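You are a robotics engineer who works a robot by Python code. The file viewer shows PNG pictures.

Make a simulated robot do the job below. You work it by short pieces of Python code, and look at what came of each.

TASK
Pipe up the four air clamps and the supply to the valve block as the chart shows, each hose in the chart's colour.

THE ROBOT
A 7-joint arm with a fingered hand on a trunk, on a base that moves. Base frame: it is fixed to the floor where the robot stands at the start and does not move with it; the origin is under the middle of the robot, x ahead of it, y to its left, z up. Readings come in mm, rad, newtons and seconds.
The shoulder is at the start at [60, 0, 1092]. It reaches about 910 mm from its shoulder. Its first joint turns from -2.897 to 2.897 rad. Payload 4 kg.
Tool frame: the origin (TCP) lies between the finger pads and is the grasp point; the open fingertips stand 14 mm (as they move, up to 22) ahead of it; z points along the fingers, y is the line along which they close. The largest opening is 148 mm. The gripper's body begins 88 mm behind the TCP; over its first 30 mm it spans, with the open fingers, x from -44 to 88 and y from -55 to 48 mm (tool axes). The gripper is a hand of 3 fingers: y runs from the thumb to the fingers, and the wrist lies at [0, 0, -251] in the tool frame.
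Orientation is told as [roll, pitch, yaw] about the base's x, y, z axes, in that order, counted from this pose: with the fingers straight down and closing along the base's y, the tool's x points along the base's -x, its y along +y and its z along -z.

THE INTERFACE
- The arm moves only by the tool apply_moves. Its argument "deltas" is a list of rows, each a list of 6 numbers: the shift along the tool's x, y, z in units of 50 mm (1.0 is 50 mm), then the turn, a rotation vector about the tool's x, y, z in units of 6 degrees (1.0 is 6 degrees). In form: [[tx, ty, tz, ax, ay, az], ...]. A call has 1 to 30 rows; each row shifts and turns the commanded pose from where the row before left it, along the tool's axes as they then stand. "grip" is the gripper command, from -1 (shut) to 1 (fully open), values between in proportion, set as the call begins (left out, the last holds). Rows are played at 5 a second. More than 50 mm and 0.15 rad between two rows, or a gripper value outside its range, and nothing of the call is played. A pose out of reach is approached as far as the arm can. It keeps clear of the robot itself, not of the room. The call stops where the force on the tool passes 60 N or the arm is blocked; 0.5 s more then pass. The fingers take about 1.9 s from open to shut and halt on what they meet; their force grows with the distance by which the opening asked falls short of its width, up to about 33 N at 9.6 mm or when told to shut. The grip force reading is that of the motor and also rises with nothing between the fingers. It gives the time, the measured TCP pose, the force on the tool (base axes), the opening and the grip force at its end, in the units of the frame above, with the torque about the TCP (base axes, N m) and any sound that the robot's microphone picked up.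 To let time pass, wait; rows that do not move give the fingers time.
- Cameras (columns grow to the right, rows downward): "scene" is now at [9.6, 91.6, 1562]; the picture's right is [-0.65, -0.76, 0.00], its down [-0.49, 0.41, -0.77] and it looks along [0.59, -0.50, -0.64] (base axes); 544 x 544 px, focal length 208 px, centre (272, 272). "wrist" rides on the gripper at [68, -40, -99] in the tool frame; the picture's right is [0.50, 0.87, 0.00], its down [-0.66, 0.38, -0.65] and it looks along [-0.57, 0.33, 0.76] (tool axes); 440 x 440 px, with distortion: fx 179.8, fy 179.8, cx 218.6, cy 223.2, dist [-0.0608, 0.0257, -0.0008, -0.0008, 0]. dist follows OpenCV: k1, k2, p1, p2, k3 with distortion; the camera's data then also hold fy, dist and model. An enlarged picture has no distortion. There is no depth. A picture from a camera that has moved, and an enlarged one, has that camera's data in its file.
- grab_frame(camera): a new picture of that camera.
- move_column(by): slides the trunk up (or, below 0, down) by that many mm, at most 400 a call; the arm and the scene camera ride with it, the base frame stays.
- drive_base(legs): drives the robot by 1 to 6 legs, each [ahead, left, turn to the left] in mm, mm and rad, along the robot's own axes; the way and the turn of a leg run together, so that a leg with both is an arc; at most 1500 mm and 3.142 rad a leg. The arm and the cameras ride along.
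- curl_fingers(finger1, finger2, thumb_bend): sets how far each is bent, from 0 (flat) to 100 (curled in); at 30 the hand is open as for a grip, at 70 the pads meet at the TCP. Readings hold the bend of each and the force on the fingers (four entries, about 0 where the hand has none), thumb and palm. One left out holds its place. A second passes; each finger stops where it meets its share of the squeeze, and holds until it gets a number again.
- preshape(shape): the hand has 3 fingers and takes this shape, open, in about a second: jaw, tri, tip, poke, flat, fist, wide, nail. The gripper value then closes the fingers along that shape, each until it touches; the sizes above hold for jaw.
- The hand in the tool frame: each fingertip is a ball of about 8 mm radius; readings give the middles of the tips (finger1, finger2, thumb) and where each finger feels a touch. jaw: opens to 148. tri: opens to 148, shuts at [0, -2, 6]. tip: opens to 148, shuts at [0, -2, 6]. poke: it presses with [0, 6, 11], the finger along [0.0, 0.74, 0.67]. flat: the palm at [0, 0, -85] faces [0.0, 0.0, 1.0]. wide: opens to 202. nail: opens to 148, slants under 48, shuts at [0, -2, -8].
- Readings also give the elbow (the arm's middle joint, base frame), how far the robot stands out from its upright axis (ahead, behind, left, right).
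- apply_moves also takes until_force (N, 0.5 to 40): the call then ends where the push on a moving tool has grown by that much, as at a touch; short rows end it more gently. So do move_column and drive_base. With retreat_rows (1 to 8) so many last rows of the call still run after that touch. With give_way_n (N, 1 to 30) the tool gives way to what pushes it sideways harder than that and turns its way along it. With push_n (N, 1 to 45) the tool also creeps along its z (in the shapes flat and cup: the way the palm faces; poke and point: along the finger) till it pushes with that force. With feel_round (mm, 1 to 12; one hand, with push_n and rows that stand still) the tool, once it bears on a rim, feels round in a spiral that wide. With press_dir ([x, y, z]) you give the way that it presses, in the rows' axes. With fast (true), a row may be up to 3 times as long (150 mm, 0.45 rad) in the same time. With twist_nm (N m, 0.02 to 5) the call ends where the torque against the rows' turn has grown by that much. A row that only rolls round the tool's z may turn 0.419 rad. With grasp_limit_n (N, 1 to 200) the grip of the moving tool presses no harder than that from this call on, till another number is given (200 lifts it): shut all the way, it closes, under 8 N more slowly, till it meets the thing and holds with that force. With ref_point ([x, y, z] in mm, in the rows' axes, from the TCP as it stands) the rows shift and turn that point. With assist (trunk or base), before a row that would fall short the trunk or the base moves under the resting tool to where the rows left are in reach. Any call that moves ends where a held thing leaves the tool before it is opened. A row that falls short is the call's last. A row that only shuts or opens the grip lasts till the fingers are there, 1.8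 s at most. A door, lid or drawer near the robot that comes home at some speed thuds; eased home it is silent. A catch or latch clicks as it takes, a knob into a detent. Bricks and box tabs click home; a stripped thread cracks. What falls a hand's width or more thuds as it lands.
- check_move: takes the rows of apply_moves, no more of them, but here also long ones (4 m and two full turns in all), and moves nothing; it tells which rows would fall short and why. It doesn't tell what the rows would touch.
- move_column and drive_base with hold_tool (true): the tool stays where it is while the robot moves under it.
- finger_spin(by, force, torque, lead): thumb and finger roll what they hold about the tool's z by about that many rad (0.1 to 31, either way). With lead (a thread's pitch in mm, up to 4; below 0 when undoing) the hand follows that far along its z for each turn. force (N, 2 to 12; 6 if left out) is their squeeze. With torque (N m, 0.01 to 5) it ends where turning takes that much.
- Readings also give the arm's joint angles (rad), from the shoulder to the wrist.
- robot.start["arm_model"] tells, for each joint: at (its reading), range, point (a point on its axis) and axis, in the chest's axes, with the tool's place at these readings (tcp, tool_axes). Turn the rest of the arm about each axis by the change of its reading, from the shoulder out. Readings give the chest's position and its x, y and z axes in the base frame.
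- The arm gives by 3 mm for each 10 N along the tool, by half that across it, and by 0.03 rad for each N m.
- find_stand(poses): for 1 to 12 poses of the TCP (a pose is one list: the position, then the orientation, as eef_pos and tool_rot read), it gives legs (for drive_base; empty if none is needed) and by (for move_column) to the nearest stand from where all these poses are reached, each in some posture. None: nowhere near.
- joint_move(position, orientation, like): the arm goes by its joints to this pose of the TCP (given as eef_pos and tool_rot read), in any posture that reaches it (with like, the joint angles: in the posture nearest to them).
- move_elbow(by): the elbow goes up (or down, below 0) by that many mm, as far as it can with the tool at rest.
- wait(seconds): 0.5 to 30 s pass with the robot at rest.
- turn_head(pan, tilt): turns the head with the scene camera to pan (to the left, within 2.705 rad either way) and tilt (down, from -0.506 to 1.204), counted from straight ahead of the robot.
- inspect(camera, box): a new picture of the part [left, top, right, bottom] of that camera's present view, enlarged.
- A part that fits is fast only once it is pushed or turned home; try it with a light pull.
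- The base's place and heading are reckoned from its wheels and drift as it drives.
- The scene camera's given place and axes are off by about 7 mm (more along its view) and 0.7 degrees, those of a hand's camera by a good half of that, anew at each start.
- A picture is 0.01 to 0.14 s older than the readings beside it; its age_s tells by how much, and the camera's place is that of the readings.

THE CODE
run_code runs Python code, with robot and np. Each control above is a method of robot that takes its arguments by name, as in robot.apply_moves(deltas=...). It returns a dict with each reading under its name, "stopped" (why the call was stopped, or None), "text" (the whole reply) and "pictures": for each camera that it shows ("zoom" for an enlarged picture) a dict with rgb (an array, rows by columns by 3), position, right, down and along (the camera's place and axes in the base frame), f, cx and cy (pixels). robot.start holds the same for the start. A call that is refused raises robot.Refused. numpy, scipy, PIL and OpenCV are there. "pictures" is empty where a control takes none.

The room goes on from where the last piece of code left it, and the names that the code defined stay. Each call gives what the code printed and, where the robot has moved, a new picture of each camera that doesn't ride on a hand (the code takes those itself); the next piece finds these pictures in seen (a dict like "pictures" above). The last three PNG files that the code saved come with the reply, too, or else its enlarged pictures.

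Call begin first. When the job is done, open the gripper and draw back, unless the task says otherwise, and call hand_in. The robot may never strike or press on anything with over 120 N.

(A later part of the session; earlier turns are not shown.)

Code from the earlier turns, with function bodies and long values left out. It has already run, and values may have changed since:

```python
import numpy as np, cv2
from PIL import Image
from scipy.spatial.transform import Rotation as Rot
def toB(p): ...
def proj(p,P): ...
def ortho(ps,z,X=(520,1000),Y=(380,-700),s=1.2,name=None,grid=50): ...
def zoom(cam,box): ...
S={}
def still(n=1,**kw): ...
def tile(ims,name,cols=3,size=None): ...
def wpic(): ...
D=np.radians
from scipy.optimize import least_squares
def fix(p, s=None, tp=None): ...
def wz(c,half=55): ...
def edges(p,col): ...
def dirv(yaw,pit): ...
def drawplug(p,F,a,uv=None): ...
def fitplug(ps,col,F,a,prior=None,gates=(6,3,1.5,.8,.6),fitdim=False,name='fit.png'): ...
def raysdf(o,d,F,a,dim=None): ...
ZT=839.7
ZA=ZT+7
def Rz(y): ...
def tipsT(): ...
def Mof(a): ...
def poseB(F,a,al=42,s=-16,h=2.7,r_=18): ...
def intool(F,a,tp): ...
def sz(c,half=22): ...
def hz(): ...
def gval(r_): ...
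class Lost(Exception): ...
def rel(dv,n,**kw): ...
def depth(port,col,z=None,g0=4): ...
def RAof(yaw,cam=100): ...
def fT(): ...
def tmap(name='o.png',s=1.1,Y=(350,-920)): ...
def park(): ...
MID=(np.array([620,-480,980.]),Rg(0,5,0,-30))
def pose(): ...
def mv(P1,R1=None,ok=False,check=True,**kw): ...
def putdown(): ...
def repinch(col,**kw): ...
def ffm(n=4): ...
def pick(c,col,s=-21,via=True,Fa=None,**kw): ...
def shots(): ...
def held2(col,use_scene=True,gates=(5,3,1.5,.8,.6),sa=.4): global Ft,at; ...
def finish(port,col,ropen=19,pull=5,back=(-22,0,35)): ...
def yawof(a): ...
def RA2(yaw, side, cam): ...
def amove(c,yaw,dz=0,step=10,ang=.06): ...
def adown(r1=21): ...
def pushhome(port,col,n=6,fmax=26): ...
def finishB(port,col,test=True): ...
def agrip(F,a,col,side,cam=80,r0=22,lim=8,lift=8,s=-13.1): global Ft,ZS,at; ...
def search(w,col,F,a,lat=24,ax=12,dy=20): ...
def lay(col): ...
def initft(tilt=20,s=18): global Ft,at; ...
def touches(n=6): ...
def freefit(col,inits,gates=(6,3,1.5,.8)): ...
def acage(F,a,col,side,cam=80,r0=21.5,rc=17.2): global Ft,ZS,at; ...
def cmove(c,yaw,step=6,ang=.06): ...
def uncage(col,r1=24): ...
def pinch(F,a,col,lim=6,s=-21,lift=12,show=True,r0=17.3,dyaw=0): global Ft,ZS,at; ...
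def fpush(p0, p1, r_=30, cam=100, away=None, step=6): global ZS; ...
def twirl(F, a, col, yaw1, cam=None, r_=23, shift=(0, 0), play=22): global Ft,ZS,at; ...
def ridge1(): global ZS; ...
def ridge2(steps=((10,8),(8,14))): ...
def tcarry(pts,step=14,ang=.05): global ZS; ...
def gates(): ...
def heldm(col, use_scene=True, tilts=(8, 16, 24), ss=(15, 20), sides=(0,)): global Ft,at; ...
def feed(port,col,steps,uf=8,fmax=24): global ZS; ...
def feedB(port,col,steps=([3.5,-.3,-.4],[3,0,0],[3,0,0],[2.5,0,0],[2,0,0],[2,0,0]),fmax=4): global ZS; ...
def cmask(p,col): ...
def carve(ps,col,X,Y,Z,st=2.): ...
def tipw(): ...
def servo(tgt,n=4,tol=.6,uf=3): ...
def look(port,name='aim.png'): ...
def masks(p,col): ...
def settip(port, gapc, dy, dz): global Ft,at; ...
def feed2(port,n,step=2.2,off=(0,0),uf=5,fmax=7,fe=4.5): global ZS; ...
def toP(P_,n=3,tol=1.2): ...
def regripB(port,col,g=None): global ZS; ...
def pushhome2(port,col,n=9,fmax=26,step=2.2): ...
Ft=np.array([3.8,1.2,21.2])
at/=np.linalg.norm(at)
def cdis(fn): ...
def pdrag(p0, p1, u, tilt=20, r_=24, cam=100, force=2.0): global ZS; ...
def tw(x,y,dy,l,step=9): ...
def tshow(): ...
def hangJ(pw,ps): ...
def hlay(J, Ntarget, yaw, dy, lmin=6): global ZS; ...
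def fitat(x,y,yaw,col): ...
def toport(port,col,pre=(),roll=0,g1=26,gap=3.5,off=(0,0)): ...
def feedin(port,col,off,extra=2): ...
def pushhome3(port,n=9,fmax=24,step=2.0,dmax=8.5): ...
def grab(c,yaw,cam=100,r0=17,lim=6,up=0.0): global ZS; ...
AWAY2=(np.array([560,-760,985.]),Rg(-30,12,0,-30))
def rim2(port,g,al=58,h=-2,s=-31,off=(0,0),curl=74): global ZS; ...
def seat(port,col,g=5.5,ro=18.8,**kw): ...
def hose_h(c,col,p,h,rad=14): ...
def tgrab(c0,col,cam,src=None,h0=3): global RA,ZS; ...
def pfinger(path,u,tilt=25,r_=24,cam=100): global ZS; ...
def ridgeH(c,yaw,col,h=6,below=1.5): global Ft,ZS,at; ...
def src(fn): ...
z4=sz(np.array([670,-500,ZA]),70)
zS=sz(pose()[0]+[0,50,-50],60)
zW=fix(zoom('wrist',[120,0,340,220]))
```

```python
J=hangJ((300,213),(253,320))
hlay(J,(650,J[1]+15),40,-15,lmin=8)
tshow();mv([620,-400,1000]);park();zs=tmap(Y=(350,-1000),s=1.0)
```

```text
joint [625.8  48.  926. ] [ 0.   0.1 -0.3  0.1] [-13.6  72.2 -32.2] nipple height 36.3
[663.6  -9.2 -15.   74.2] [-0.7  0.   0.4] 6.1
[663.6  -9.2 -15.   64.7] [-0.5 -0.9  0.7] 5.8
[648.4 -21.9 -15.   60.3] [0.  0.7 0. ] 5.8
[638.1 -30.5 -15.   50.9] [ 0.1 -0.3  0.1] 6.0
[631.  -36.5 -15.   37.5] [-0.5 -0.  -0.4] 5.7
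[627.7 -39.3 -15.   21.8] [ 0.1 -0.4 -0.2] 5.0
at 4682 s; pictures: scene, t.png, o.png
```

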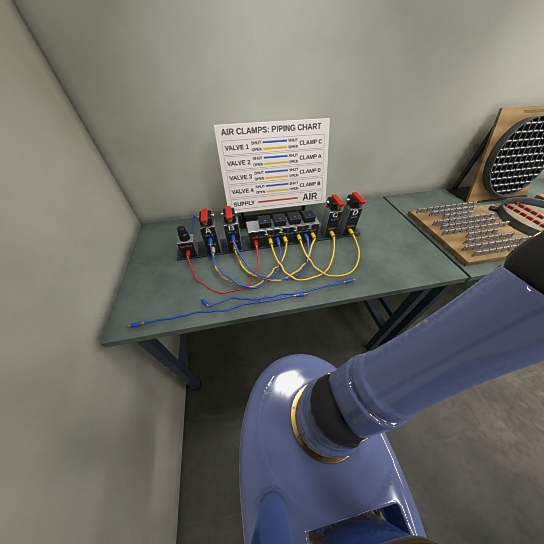

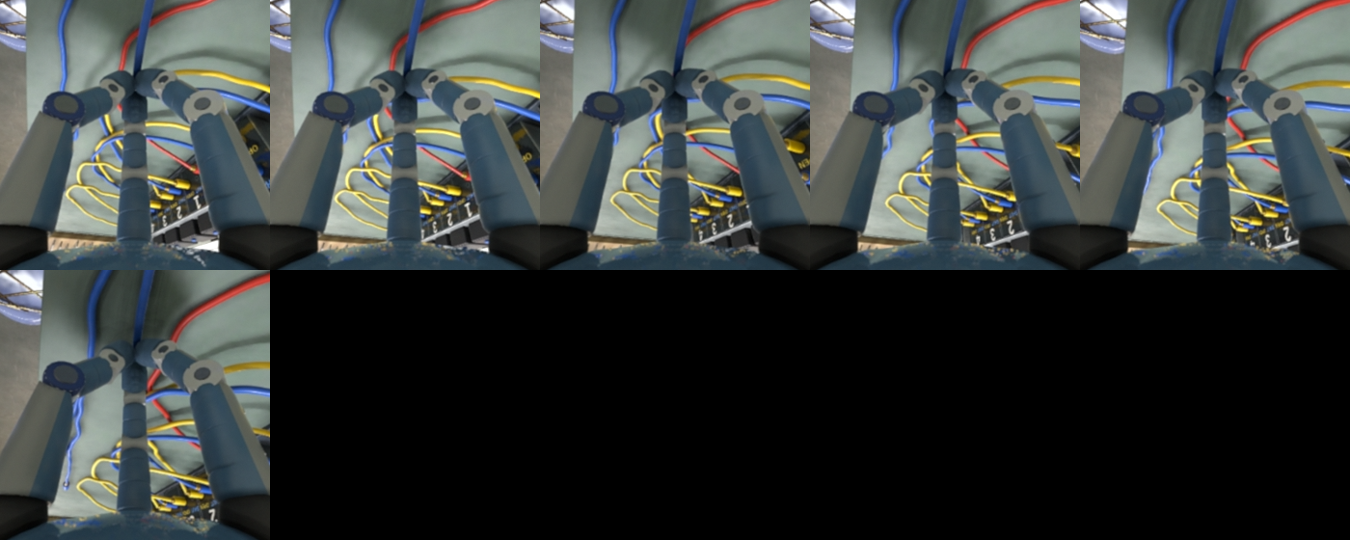

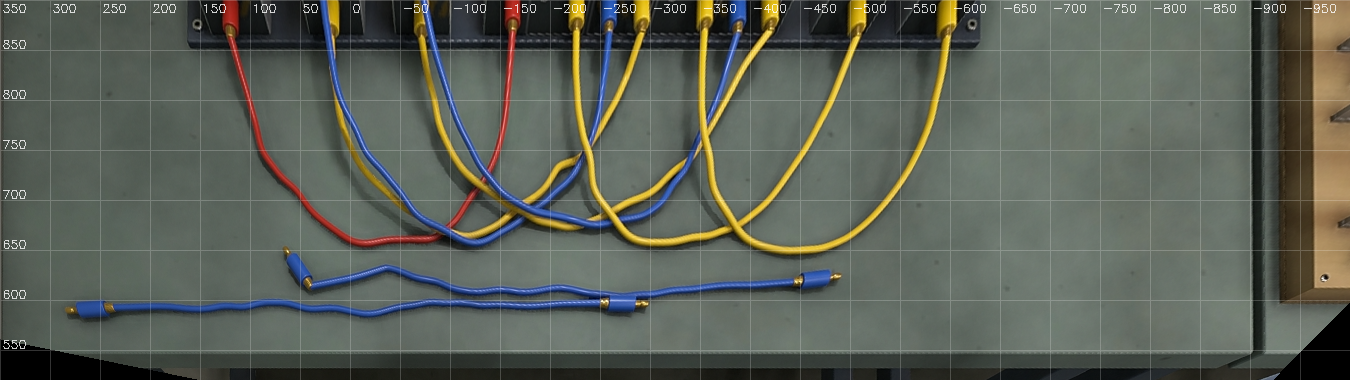

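```python
s_=sz(np.array([615,-396,ZT]),22)
mv([600,-560,985],RAof(90,100))
c=tgrab((615,-396),'b',100,src=s_,h0=3)
ZS=[]
tw(c[0]+2,c[1],0,25,5)
tw(c[0]+6,c[1]+6,5,60,6)
tw(c[0]+12,c[1]+8,10,88,6)
tshow()
zS=sz(pose()[0]+[10,-35,-35],50);zW=fix(zoom('wrist',[150,200,280,330]))
tile([np.asarray(zW['rgb']).astype(np.uint8),np.asarray(zS['rgb']).astype(np.uint8)],'o.png',2,544)
```

```text
[(3, 1.6), (5, 0.8), (7, 0.0), (9, 0.8), (11, 1.6), (13, 2.4), (16, 3.4), (20, 3.7)]
hose [ 613. -396.] 91.0 height 7
down [-0.5  0.2 -0.1] [None, [-14.3, 6.4, 14.8], None] [ 0.7 -0.2  1.4]
[68.0, 69.0, 70.0] [0.1, 0.0, 0.1, 0.0, 4.7, 0.0] [-1.   1.9  4.9] [-0.1 -0.2  0.6]
[ 615. -396.    0.   25.] [-0.2  0.4  0.4] 5.8
[ 619. -390.    5.   60.] [0.5 0.4 0. ] 5.9
[ 625. -388.   10.   88.] [-0.7 -0.4 -0.5] 6.0
at 4703 s; pictures: scene, t.png, o.png
```

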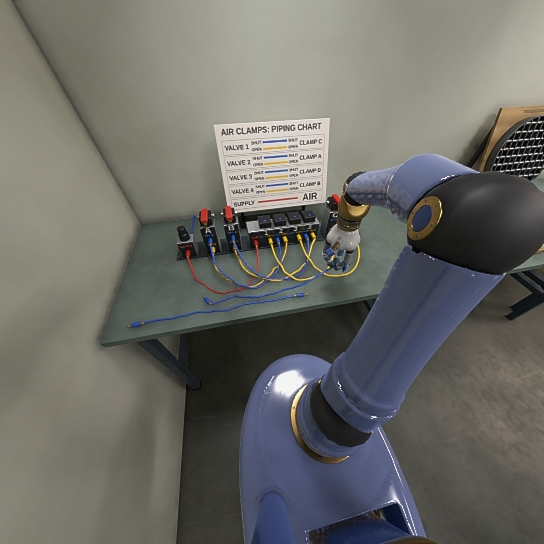

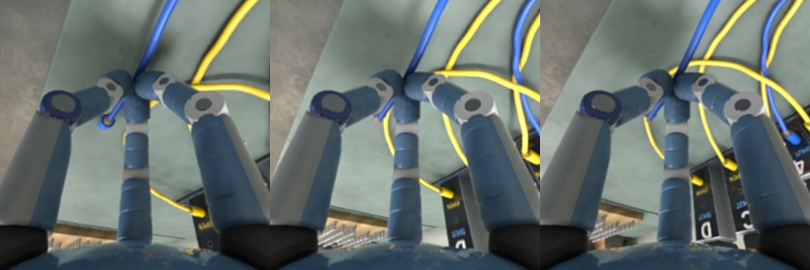

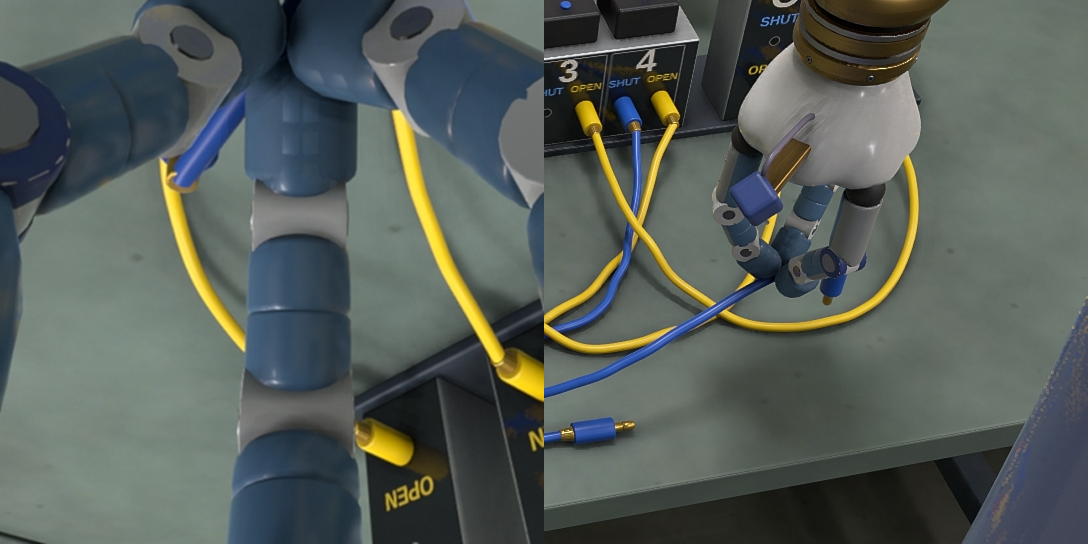

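```python
J=hangJ((180,181),(283,302));dJ=J-pose()[0];print(np.degrees(np.arctan2(dJ[1],dJ[0])))
ZS=[]
tw(640,-440,25,88,6)
tw(690,-470,45,86,6)
tw(725,-475,50,84,6)
tshow()
zS=sz(pose()[0]+[25,-25,-35],60);zW=fix(zoom('wrist',[150,200,280,330]))
tile([np.asarray(zW['rgb']).astype(np.uint8),np.asarray(zS['rgb']).astype(np.uint8)],'o.png',2,544)
zs=tmap('m.png',Y=(350,-1000),s=1.0)
```

```text
joint [ 636.7 -437.1  927.3] [ 0.2  1.  -0.6  2.4] [ 10.7 -49.4 -19.5] nipple height 37.6
-77.75198606804364
[ 640 -440   25   88] [-0.2  0.4  0.1] 6.7
[ 690 -470   45   86] [0.6 0.  0.1] 6.1
[ 725 -475   50   84] [-0.6  0.6 -0.4] 5.9
at 4714 s; pictures: scene, t.png, o.png, m.png
```

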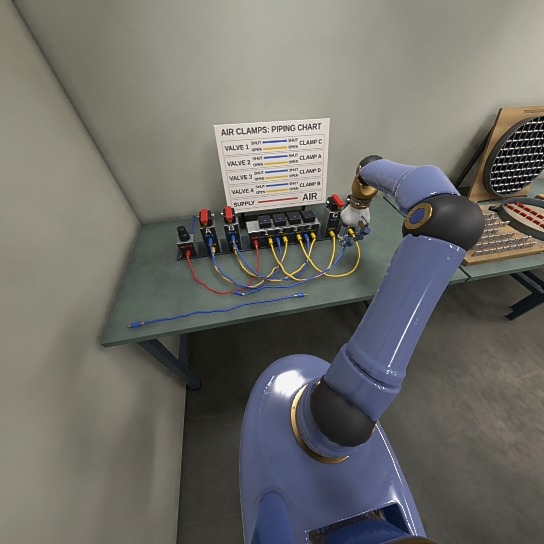

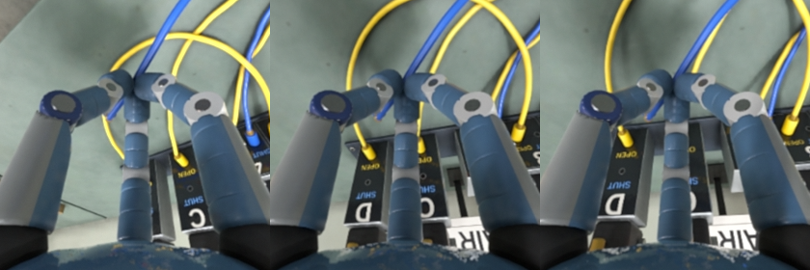

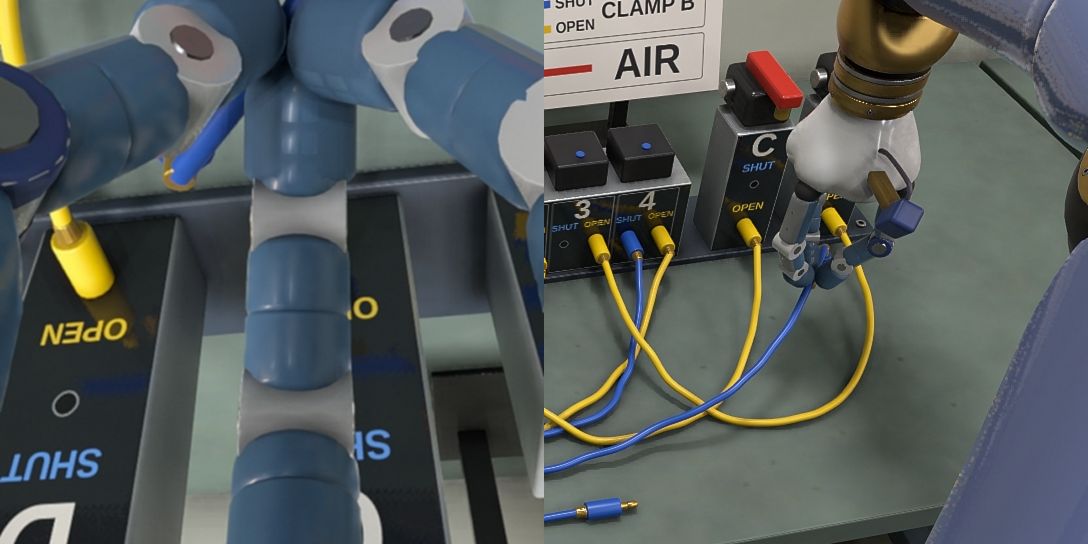

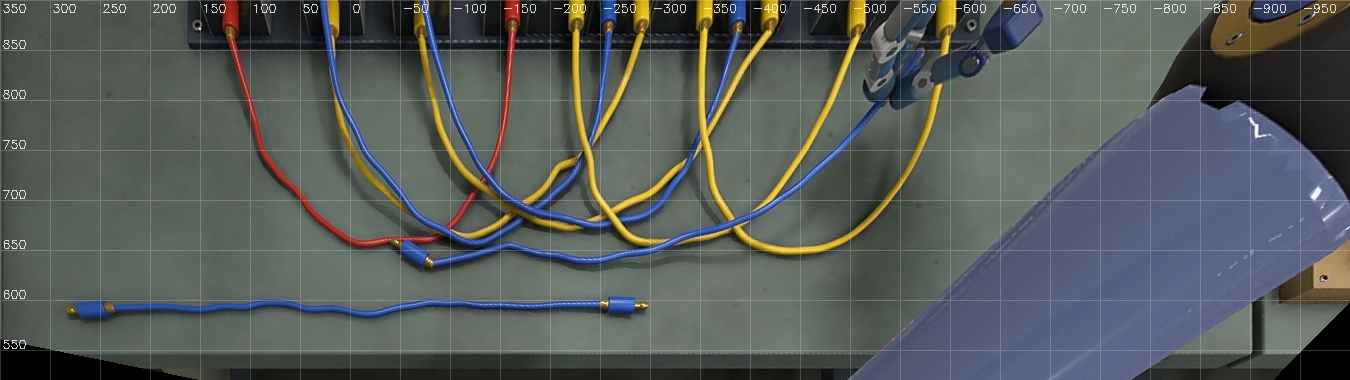

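```python
ZS=[]
tw(728,-470,35,82,6)
J=pose()[0]+Rz(D(25))@dJ;print(J.round(1),J[2]-50-ZT)
hlay(J,(794,-510),-10,35,lmin=8)
tshow();mv([640,-620,975]);mv(*AWAY2)
z2=sz(np.array([740,-480,ZA]),70);ortho([z2],ZA,(640,840),(-380,-600),3.5,'o.png');zs=tmap('m.png',Y=(350,-1000),s=1.0)
```

```text
[ 728 -470   35   82] [ 0.8  0.5 -0.1] 6.5
[ 757.5 -509.   918. ] 28.286191489380712
[ 763.4 -469.7   35.    61.5] [ 0.3 -0.6  0. ] 6.0
[ 763.4 -469.7   35.    52. ] [-0.4  0.1  1.4] 5.7
[ 743.8 -466.3   35.    47.6] [-0.   0.5  0.3] 5.8
[ 730.6 -463.9   35.    38.2] [-0.4 -0.7  0.3] 5.9
[ 721.4 -462.3   35.    24.9] [-0.8 -0.5 -0.7] 5.8
[ 717.3 -461.6   35.     9.1] [0.6 0.4 0. ] 5.9
at 4733 s; pictures: scene, t.png, o.png, m.png
```

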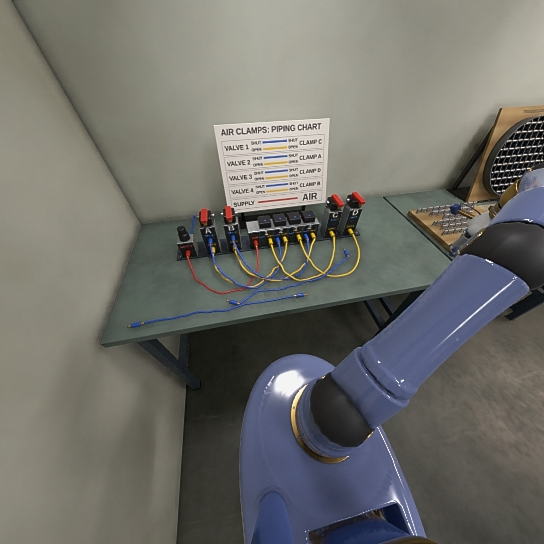

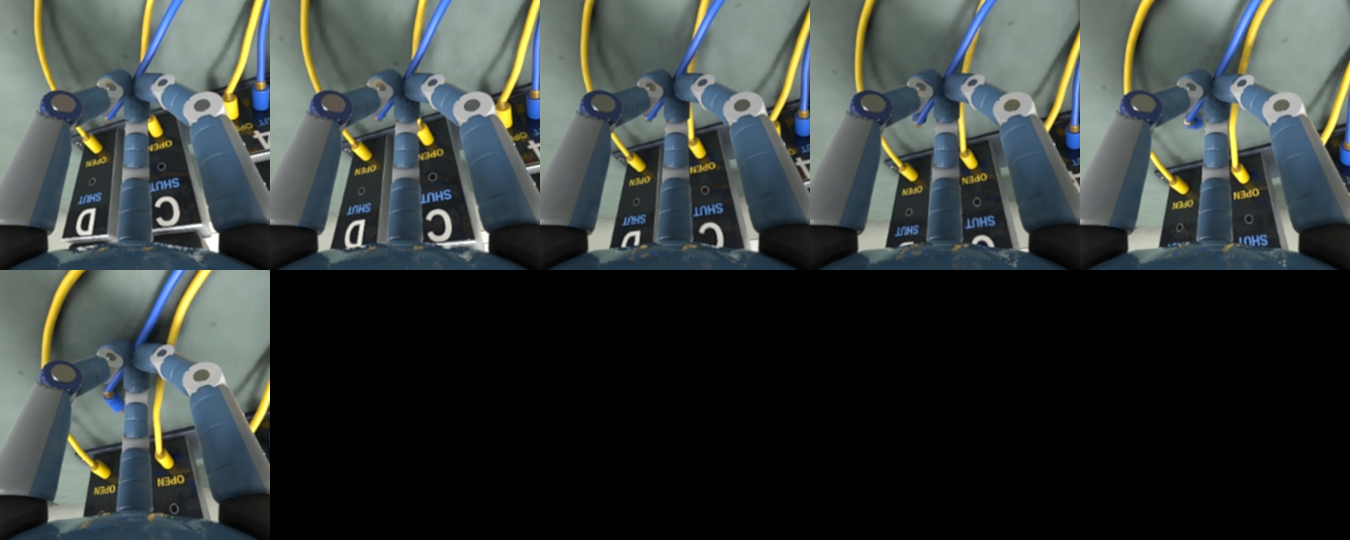

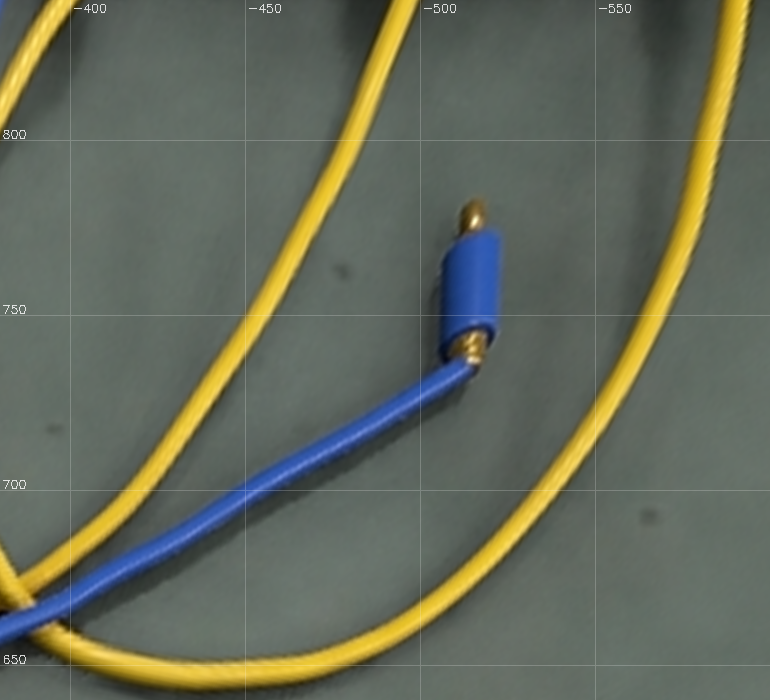

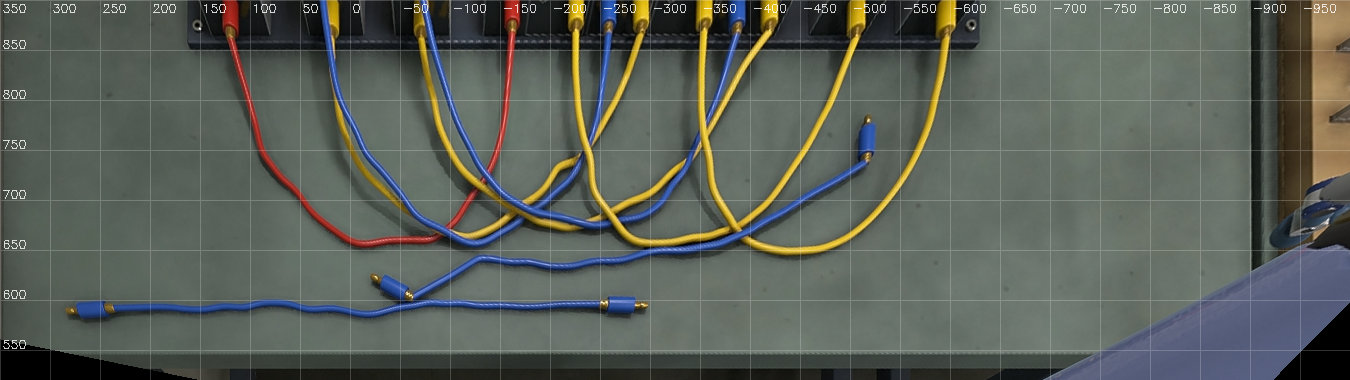

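```python
F,a=fitat(771,-515,-2,'b')
AL=44
still(1,grip=gval(20.5),grasp_limit_n=200)
mv(*MID)
pick(None,'b',via=False,Fa=(F,a),lift=12,lim=6,repress=True)
```

```text
[ 767.3 -514.4  846.7] -3.6 [92] 0.148
refit [-0.2  0.1 -0. ] [ 0.998 -0.056 -0.   ] [169] 0.168
down [-0.7  1.6  1.9] eased 5 [-0.8  1.9  1.7] [0.0, 0.3, 0.0, 0.0, 0.7, 0.2]
closed [0.0, 1.6, 0.1, 0.0, 1.6, 0.0] [[-8.2, 2.1, 17.1], [-20.2, -11.3, 3.5], [-22.0, 15.7, 3.6]] [ 0.5  0.9 -0.4]
held [0.3, 3.8, 0.0, 0.1, 4.0, 0.0] [72.0, 68.0, 66.0] [[3.8, 1.2, 11.4], [-9.2, 2.0, 5.7], [-2.7, -9.4, 6.7]]
[ 4.   4.6 22.2] [0.622 0.36  0.695] [1.337, 0.632, 0.798, 1.957, 0.499, 0.12, -0.148]
at 4753 s; pictures: scene, t.png
```

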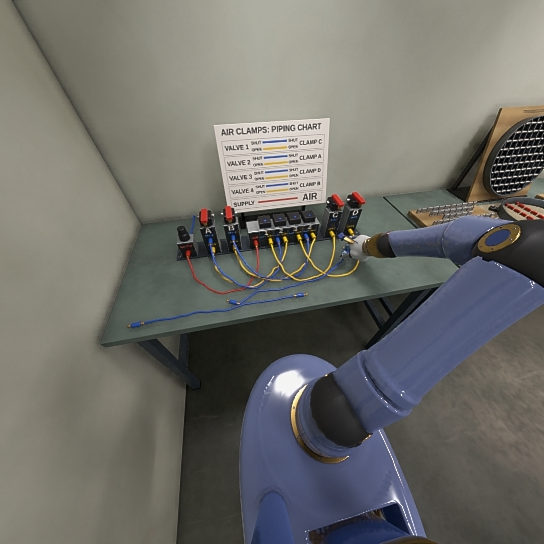

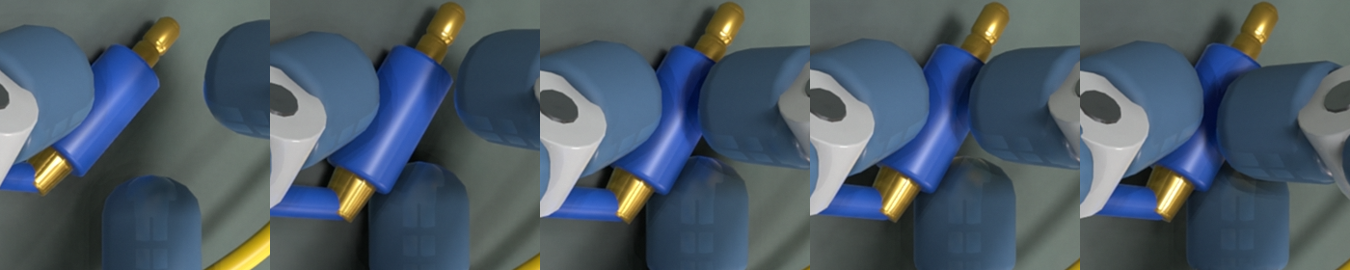

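```python
print([ffm(1) for i in range(3)])
ims=held2('b',use_scene=False,gates=(3,1.5,.8,.6),sa=.15);Image.fromarray(ims[0][60:760,100:800]).save('o.png')
P,R=pose();Fw=P+R@Ft;aw=R@at;n_=np.cross([0,0,1],aw);n_/=np.linalg.norm(n_);u_=np.cross(aw,n_)
print(Fw.round(1),aw.round(3),((tipsT()-Fw)@np.array([aw,n_,u_]).T).round(1))
```

```text
[3.95, 3.95, 3.9]
contacts s [-13.4 -25.  -24.6] Ft [ 8.3  4.2 24.3] axis [0.978 0.008 0.208] tilt to z 49.0 [46] 0.178
[ 771.3 -511.6  858.9] [ 0.997 -0.049  0.053] [[-16.8  -0.   15.6]
 [-24.1 -12.4   4.5]
 [-24.6  11.7   4.7]]
at 4754 s; pictures: scene, o.png
```

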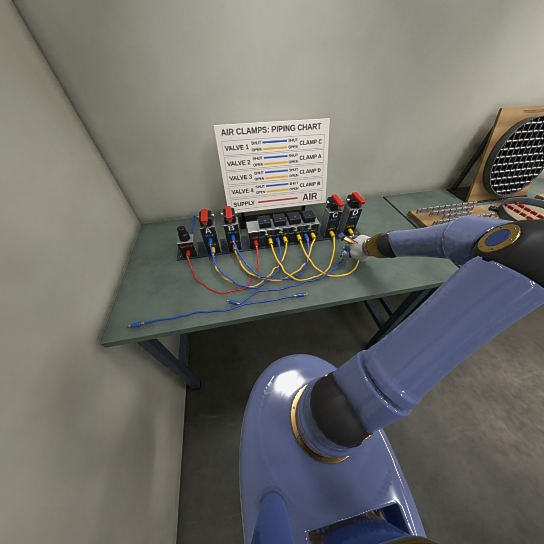

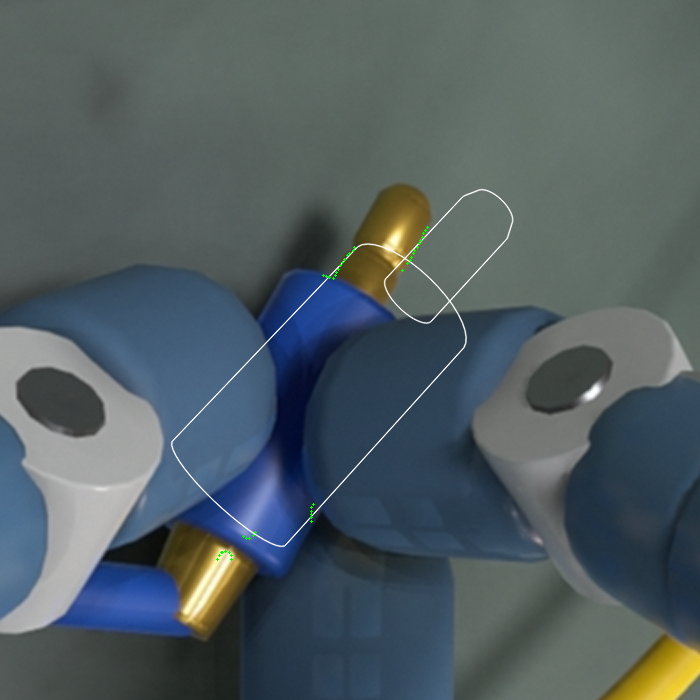

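```python
Ft=np.array([4.,4.6,22.2]);at=np.array([0.622,0.36,0.695]);at/=np.linalg.norm(at)
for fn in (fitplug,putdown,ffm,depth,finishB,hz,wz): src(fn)
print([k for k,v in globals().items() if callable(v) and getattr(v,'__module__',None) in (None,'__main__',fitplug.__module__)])
```

```text
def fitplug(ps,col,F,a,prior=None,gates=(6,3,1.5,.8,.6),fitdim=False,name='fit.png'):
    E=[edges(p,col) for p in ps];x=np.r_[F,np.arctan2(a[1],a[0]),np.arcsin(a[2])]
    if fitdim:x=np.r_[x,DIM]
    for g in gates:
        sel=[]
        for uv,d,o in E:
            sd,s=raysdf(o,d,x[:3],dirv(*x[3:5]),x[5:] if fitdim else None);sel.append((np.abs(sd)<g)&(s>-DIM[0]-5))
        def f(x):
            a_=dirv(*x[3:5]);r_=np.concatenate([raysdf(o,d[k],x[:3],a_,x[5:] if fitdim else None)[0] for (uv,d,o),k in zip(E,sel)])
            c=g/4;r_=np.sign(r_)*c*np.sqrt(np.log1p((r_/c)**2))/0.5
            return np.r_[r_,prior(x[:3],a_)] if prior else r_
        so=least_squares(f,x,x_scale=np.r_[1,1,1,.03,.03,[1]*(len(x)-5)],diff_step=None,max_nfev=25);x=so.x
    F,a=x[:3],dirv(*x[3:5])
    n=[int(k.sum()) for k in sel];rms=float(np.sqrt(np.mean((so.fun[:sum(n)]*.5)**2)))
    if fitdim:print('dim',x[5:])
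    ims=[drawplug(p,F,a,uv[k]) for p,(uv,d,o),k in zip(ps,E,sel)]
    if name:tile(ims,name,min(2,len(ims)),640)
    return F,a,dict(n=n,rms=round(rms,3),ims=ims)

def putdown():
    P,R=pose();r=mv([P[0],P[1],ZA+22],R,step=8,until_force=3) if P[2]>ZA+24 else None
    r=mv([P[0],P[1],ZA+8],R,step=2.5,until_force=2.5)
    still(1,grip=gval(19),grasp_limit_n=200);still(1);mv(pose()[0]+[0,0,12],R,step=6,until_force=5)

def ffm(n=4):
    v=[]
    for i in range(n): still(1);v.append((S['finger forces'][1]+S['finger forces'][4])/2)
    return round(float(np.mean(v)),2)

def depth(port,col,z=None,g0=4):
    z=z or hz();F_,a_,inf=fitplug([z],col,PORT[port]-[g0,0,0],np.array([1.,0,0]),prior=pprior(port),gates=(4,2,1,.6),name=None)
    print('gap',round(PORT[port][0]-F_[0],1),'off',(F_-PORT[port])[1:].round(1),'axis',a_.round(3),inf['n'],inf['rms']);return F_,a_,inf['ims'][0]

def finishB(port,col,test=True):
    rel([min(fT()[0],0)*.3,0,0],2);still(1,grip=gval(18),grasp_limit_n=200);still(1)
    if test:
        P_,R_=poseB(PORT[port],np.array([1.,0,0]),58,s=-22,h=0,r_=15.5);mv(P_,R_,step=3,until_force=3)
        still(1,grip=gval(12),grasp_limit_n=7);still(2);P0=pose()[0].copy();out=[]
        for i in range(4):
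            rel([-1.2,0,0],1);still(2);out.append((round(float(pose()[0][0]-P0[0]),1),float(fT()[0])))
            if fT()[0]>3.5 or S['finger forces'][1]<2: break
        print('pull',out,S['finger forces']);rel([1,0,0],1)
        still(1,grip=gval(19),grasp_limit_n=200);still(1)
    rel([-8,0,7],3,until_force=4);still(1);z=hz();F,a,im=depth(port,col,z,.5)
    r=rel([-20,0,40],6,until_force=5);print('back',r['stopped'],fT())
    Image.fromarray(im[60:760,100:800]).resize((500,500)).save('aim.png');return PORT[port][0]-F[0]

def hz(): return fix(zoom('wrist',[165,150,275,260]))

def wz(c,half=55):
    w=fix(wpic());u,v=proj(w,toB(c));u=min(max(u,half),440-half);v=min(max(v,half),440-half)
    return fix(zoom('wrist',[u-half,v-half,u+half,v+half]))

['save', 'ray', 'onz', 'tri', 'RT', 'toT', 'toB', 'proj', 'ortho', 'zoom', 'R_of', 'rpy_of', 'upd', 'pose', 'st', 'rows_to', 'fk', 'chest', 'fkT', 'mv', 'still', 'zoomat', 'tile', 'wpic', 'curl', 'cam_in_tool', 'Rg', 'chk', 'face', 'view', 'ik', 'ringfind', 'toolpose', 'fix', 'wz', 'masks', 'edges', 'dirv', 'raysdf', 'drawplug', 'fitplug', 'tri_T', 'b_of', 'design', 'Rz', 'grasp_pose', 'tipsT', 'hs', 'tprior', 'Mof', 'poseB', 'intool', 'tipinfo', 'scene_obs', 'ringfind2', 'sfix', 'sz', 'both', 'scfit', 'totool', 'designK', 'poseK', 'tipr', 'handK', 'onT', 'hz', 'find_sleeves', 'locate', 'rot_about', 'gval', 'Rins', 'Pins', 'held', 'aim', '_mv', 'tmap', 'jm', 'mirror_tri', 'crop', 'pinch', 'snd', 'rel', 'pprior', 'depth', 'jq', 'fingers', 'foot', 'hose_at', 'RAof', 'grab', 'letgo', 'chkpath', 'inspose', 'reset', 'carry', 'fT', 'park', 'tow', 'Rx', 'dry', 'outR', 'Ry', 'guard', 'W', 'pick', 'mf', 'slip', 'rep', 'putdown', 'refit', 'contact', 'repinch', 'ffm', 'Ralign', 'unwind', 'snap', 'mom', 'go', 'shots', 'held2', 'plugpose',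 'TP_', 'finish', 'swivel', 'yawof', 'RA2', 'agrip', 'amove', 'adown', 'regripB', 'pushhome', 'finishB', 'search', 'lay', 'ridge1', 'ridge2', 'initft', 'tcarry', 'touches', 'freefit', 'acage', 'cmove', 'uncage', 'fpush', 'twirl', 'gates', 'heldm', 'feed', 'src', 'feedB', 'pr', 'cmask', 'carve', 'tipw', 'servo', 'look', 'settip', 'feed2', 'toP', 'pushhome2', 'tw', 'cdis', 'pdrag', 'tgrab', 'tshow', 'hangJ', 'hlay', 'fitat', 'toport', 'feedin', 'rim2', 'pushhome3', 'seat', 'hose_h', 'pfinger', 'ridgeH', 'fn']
at 4754 s; pictures: none, as the robot has not moved
```

```python
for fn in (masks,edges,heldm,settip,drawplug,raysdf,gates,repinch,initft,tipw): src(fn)
z=hz();P,R=z['tp'];im=drawplug(z,P+R@Ft,R@at,edges(z,'b')[0]);Image.fromarray(im[60:760,100:800]).save('o.png')
```

```text
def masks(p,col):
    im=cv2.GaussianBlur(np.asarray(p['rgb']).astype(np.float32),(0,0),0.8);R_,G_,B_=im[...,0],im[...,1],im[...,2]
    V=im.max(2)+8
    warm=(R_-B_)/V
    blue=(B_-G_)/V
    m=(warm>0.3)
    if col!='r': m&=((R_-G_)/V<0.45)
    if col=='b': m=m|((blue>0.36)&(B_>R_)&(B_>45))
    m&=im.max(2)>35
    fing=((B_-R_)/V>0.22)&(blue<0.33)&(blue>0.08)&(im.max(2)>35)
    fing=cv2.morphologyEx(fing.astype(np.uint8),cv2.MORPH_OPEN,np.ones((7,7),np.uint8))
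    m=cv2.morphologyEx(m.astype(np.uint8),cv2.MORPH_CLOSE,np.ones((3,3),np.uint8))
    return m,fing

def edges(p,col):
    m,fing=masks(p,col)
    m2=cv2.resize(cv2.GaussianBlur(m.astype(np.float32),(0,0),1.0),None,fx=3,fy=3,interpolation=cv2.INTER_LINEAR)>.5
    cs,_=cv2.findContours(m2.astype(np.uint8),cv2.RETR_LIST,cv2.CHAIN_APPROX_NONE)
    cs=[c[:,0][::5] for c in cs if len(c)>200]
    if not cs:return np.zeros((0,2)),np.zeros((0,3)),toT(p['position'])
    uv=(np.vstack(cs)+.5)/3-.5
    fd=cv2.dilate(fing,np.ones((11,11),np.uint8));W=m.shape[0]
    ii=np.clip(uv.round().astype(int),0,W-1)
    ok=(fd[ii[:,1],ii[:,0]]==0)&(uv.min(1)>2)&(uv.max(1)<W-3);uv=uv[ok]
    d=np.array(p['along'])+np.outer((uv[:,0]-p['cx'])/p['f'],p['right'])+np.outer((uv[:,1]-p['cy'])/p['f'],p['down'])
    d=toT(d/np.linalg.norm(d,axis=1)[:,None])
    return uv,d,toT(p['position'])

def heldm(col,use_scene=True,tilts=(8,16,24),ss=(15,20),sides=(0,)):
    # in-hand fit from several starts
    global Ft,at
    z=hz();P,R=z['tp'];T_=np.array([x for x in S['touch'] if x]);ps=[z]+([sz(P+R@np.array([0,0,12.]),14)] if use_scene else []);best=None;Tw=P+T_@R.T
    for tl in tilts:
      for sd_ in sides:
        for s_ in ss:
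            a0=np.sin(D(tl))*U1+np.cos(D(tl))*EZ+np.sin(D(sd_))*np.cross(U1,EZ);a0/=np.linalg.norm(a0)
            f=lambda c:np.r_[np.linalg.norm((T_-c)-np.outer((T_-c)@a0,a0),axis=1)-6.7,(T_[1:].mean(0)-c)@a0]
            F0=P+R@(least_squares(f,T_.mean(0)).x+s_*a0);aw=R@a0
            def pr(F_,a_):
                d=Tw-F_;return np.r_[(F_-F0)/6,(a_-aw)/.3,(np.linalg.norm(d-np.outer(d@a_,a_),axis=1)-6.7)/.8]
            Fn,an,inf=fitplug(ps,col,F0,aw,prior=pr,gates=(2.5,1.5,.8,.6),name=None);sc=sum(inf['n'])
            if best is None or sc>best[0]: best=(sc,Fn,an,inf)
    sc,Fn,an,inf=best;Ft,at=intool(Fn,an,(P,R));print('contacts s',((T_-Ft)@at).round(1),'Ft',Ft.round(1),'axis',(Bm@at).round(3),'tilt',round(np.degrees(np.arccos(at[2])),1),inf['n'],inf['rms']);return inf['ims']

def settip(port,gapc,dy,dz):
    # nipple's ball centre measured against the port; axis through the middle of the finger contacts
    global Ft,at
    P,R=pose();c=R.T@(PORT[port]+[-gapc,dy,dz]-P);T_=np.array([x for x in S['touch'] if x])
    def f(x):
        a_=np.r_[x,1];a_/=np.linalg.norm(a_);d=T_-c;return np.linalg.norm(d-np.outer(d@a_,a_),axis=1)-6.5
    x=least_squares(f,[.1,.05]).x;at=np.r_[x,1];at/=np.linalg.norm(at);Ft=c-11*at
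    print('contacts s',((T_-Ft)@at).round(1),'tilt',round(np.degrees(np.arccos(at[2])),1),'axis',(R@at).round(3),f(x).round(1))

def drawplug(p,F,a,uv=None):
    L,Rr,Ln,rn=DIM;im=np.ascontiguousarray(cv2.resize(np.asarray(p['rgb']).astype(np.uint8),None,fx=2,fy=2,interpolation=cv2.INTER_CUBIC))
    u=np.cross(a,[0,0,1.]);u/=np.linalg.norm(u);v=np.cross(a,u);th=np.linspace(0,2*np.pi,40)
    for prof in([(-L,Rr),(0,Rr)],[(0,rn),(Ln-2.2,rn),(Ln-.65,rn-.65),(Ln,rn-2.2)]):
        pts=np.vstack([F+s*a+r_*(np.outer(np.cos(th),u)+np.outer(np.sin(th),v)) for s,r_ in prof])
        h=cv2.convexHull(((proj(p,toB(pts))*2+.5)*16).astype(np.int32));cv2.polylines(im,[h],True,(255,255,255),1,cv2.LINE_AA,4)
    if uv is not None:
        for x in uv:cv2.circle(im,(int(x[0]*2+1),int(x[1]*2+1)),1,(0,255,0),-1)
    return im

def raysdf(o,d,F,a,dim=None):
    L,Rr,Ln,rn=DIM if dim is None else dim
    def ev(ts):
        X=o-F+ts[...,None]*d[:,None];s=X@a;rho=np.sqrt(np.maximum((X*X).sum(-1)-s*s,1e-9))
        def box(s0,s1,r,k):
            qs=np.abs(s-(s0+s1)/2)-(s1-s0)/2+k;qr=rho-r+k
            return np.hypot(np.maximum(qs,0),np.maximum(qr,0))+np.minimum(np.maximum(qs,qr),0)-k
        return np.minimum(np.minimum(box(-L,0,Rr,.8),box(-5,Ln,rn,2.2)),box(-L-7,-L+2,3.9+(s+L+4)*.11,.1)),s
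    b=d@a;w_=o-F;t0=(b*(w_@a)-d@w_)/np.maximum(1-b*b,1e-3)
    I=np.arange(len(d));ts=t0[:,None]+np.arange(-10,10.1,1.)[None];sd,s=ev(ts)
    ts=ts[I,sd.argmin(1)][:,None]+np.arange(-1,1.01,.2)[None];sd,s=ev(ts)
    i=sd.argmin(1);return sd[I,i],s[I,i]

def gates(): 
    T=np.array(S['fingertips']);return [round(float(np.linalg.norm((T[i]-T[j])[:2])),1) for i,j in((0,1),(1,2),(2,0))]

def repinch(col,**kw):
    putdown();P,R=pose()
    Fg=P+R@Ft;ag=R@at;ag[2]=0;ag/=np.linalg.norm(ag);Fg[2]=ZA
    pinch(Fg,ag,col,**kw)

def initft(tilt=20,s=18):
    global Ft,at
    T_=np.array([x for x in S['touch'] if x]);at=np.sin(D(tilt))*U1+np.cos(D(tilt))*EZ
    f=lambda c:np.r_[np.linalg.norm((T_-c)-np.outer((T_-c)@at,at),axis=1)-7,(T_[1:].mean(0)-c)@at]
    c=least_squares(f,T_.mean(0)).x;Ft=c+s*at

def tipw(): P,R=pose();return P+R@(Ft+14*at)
at 4754 s; pictures: o.png
```

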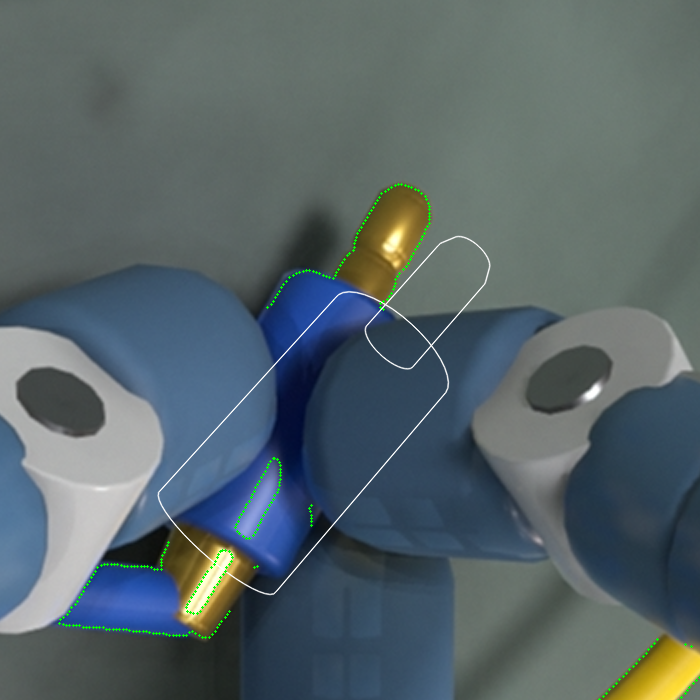

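```python
def heldpx(pn,pj,col='b',z=None):
    # nipple ball and hose joint as read in the 700 px crop
    global Ft,at
    z=z or hz();P,R=z['tp'];T_=P+np.array([x for x in S['touch'] if x])@R.T;F0=P+R@Ft;a0=R@at
    un=(np.array(pn)+[100,60])/2;uj=(np.array(pj)+[100,60])/2
    def f(x):
        a_=dirv(*x[3:]);d=T_-x[:3]
        return np.r_[(proj(z,toB(x[:3]+11*a_))-un)/2,(proj(z,toB(x[:3]-35*a_))-uj)/4,(np.linalg.norm(d-np.outer(d@a_,a_),axis=1)-7)/.8]
    s_=least_squares(f,np.r_[F0,np.arctan2(a0[1],a0[0]),np.arcsin(a0[2])]);x=s_.x;print(s_.fun.round(1))
    Ft,at=intool(x[:3],dirv(*x[3:]),(P,R));return showheld(col,gates=(1.5,.8,.6),sa=.1)
def showheld(col='b',**kw):
    ims=held2(col,use_scene=False,**kw);Image.fromarray(ims[0][60:760,100:800]).save('o.png')
    P,R=pose();Fw=P+R@Ft;aw=R@at;n_=np.cross([0,0,1],aw);n_/=np.linalg.norm(n_);u_=np.cross(aw,n_)
    print('F',Fw.round(1),'yaw',round(yawof(aw),1),'pitch',round(np.degrees(np.arcsin(aw[2])),1),((tipsT()-Fw)@np.array([aw,n_,u_]).T).round(1).tolist(),S['finger forces'])
heldpx((401,213),(196,622),z=z)
```

```text
[-0.2  0.  -0.4 -0.5 -0.7 -0.7  0.1]
contacts s [ -9.2 -21.5 -18.4] Ft [ 5.6 -0.9 21.7] axis [0.981 0.185 0.06 ] tilt to z 41.6 [107] 0.153
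F [ 766.1 -508.2  857.4] yaw 7.6 pitch -5.2 [[-13.9, -0.9, 14.9], [-21.7, -11.8, 2.7], [-17.9, 11.9, 3.3]] [0.3, 3.8, 0.1, 0.0, 4.0, 0.0]
at 4754 s; pictures: o.png
```

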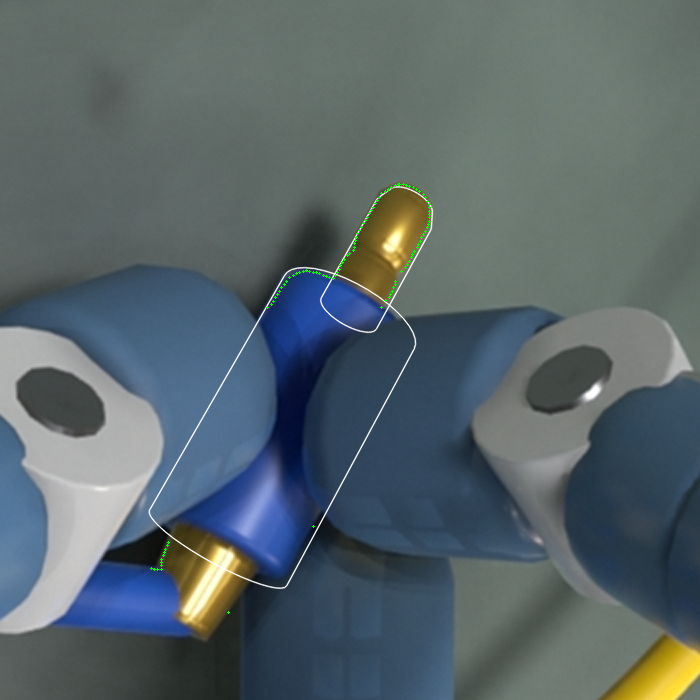

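```python
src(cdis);cdis(pinch)
```

```text
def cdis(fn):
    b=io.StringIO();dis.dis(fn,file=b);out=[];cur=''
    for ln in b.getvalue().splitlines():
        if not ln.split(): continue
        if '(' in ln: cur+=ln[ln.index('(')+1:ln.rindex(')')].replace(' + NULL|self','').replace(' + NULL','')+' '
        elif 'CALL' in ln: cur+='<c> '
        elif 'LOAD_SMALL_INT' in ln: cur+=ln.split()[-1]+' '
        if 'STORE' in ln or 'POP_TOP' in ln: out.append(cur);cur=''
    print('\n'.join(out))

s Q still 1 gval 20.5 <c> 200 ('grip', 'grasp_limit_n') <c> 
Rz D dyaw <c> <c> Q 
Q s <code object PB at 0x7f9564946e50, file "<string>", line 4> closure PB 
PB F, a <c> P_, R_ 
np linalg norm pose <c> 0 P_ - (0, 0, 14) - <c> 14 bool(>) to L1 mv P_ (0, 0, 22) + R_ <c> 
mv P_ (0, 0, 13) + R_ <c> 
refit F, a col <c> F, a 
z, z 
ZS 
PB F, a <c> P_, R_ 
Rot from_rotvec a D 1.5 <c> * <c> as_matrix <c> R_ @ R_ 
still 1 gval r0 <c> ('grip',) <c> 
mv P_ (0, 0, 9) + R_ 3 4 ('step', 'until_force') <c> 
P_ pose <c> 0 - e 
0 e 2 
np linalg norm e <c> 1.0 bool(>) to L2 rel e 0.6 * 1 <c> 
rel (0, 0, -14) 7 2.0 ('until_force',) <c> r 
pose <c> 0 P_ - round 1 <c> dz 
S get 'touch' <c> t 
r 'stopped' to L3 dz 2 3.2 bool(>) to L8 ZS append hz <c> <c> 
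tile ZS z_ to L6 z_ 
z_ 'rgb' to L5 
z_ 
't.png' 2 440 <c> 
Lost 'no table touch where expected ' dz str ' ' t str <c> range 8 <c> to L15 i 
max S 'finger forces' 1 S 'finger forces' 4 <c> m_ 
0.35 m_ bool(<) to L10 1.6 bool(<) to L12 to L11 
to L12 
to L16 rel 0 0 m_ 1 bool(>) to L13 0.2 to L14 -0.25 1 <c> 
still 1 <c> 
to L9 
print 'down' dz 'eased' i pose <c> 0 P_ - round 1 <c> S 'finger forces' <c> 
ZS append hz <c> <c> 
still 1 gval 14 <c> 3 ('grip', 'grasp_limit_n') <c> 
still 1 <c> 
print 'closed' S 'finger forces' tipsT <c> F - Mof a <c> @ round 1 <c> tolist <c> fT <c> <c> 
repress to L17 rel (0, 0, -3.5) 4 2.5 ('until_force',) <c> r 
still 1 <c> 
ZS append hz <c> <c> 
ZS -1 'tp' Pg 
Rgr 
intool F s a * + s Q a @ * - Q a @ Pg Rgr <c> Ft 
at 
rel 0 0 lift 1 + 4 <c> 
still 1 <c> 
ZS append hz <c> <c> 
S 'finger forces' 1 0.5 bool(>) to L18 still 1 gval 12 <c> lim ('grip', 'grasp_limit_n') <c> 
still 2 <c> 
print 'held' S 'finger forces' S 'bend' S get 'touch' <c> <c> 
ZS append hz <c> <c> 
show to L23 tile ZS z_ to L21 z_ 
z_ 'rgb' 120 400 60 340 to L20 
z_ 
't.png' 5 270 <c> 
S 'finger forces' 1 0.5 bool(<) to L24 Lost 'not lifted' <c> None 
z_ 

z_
at 4754 s; pictures: none, as the robot has not moved
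```

```python
def loc(F,a): return ((tipsT()-F)@Mof(a)).round(1).tolist()
def sqclose(F,a,col,s=-21,lim=6,lift=12):
    # hand is just over the plug, fingers open: square up, touch down, close, lift
    global ZS,Ft,at
    P_,R_=poseB(F,a,AL,s=s,h=2,r_=17.3);R_=Rot.from_rotvec(a*D(1.5)).as_matrix()@R_
    mv(P_+[0,0,5],R_,step=2.5,ang=.03,until_force=3);toP(P_+[0,0,4],tol=.7);ZS=[hz()];print('over',loc(F,a))
    r=rel([0,0,-8],5,until_force=2);still(1)
    for i in range(8):
        m_=max(S['finger forces'][1],S['finger forces'][4])
        if .35<m_<1.6: break
        rel([0,0,.2 if m_>1 else -.25],1);still(1)
    print('down',(pose()[0]-P_).round(1),S['finger forces'],loc(F,a));ZS.append(hz())
    still(1,grip=gval(14),grasp_limit_n=3);still(1);print('closed',S['finger forces'],loc(F,a),fT())
    rel([0,0,-3.5],4,until_force=2.5);still(1);ZS.append(hz());Ft,at=intool(F,a,pose())
    rel([0,0,lift+1],4);still(1);ZS.append(hz())
    if S['finger forces'][1]>.5: still(1,grip=gval(12),grasp_limit_n=lim);still(2)
    print('held',S['finger forces'],S['bend']);ZS.append(hz());tile([z_['rgb'][120:400,60:340] for z_ in ZS],'t.png',5,270)
    if S['finger forces'][1]<.5: raise Lost('not lifted')
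def setdown(col,r1=19):
    r=rel([0,0,-18],9,until_force=1.5);still(1);P,R=pose();Fg=P+R@Ft;ag=R@at;print('down',r['stopped'] is not None,Fg.round(1),ag.round(2))
    still(1,grip=gval(r1),grasp_limit_n=200);still(1);rel([0,0,3],2);still(1)
    ag[2]=0;ag/=np.linalg.norm(ag);Fg[2]=ZA
    F,a,im=search(hz(),col,Fg,ag,lat=5,ax=4,dy=10);Image.fromarray(im[60:760,100:800]).resize((500,500)).save('fit.png');print(F.round(1),round(yawof(a),1));return F,a
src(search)
F,a=setdown('b')
```

```text
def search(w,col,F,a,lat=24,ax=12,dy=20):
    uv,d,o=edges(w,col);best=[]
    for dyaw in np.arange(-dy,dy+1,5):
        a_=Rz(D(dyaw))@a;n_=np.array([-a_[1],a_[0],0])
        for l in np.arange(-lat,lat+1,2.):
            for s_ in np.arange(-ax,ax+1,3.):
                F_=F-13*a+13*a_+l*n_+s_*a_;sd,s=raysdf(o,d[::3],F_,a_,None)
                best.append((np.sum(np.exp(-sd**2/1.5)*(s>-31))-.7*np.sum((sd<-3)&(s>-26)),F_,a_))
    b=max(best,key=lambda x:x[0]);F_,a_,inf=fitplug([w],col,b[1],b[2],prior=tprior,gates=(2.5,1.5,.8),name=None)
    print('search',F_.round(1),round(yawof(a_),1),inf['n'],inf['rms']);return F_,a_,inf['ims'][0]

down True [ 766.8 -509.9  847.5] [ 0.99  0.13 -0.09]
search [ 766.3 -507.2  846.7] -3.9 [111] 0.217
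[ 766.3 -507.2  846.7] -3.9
at 4759 s; pictures: scene, fit.png
```

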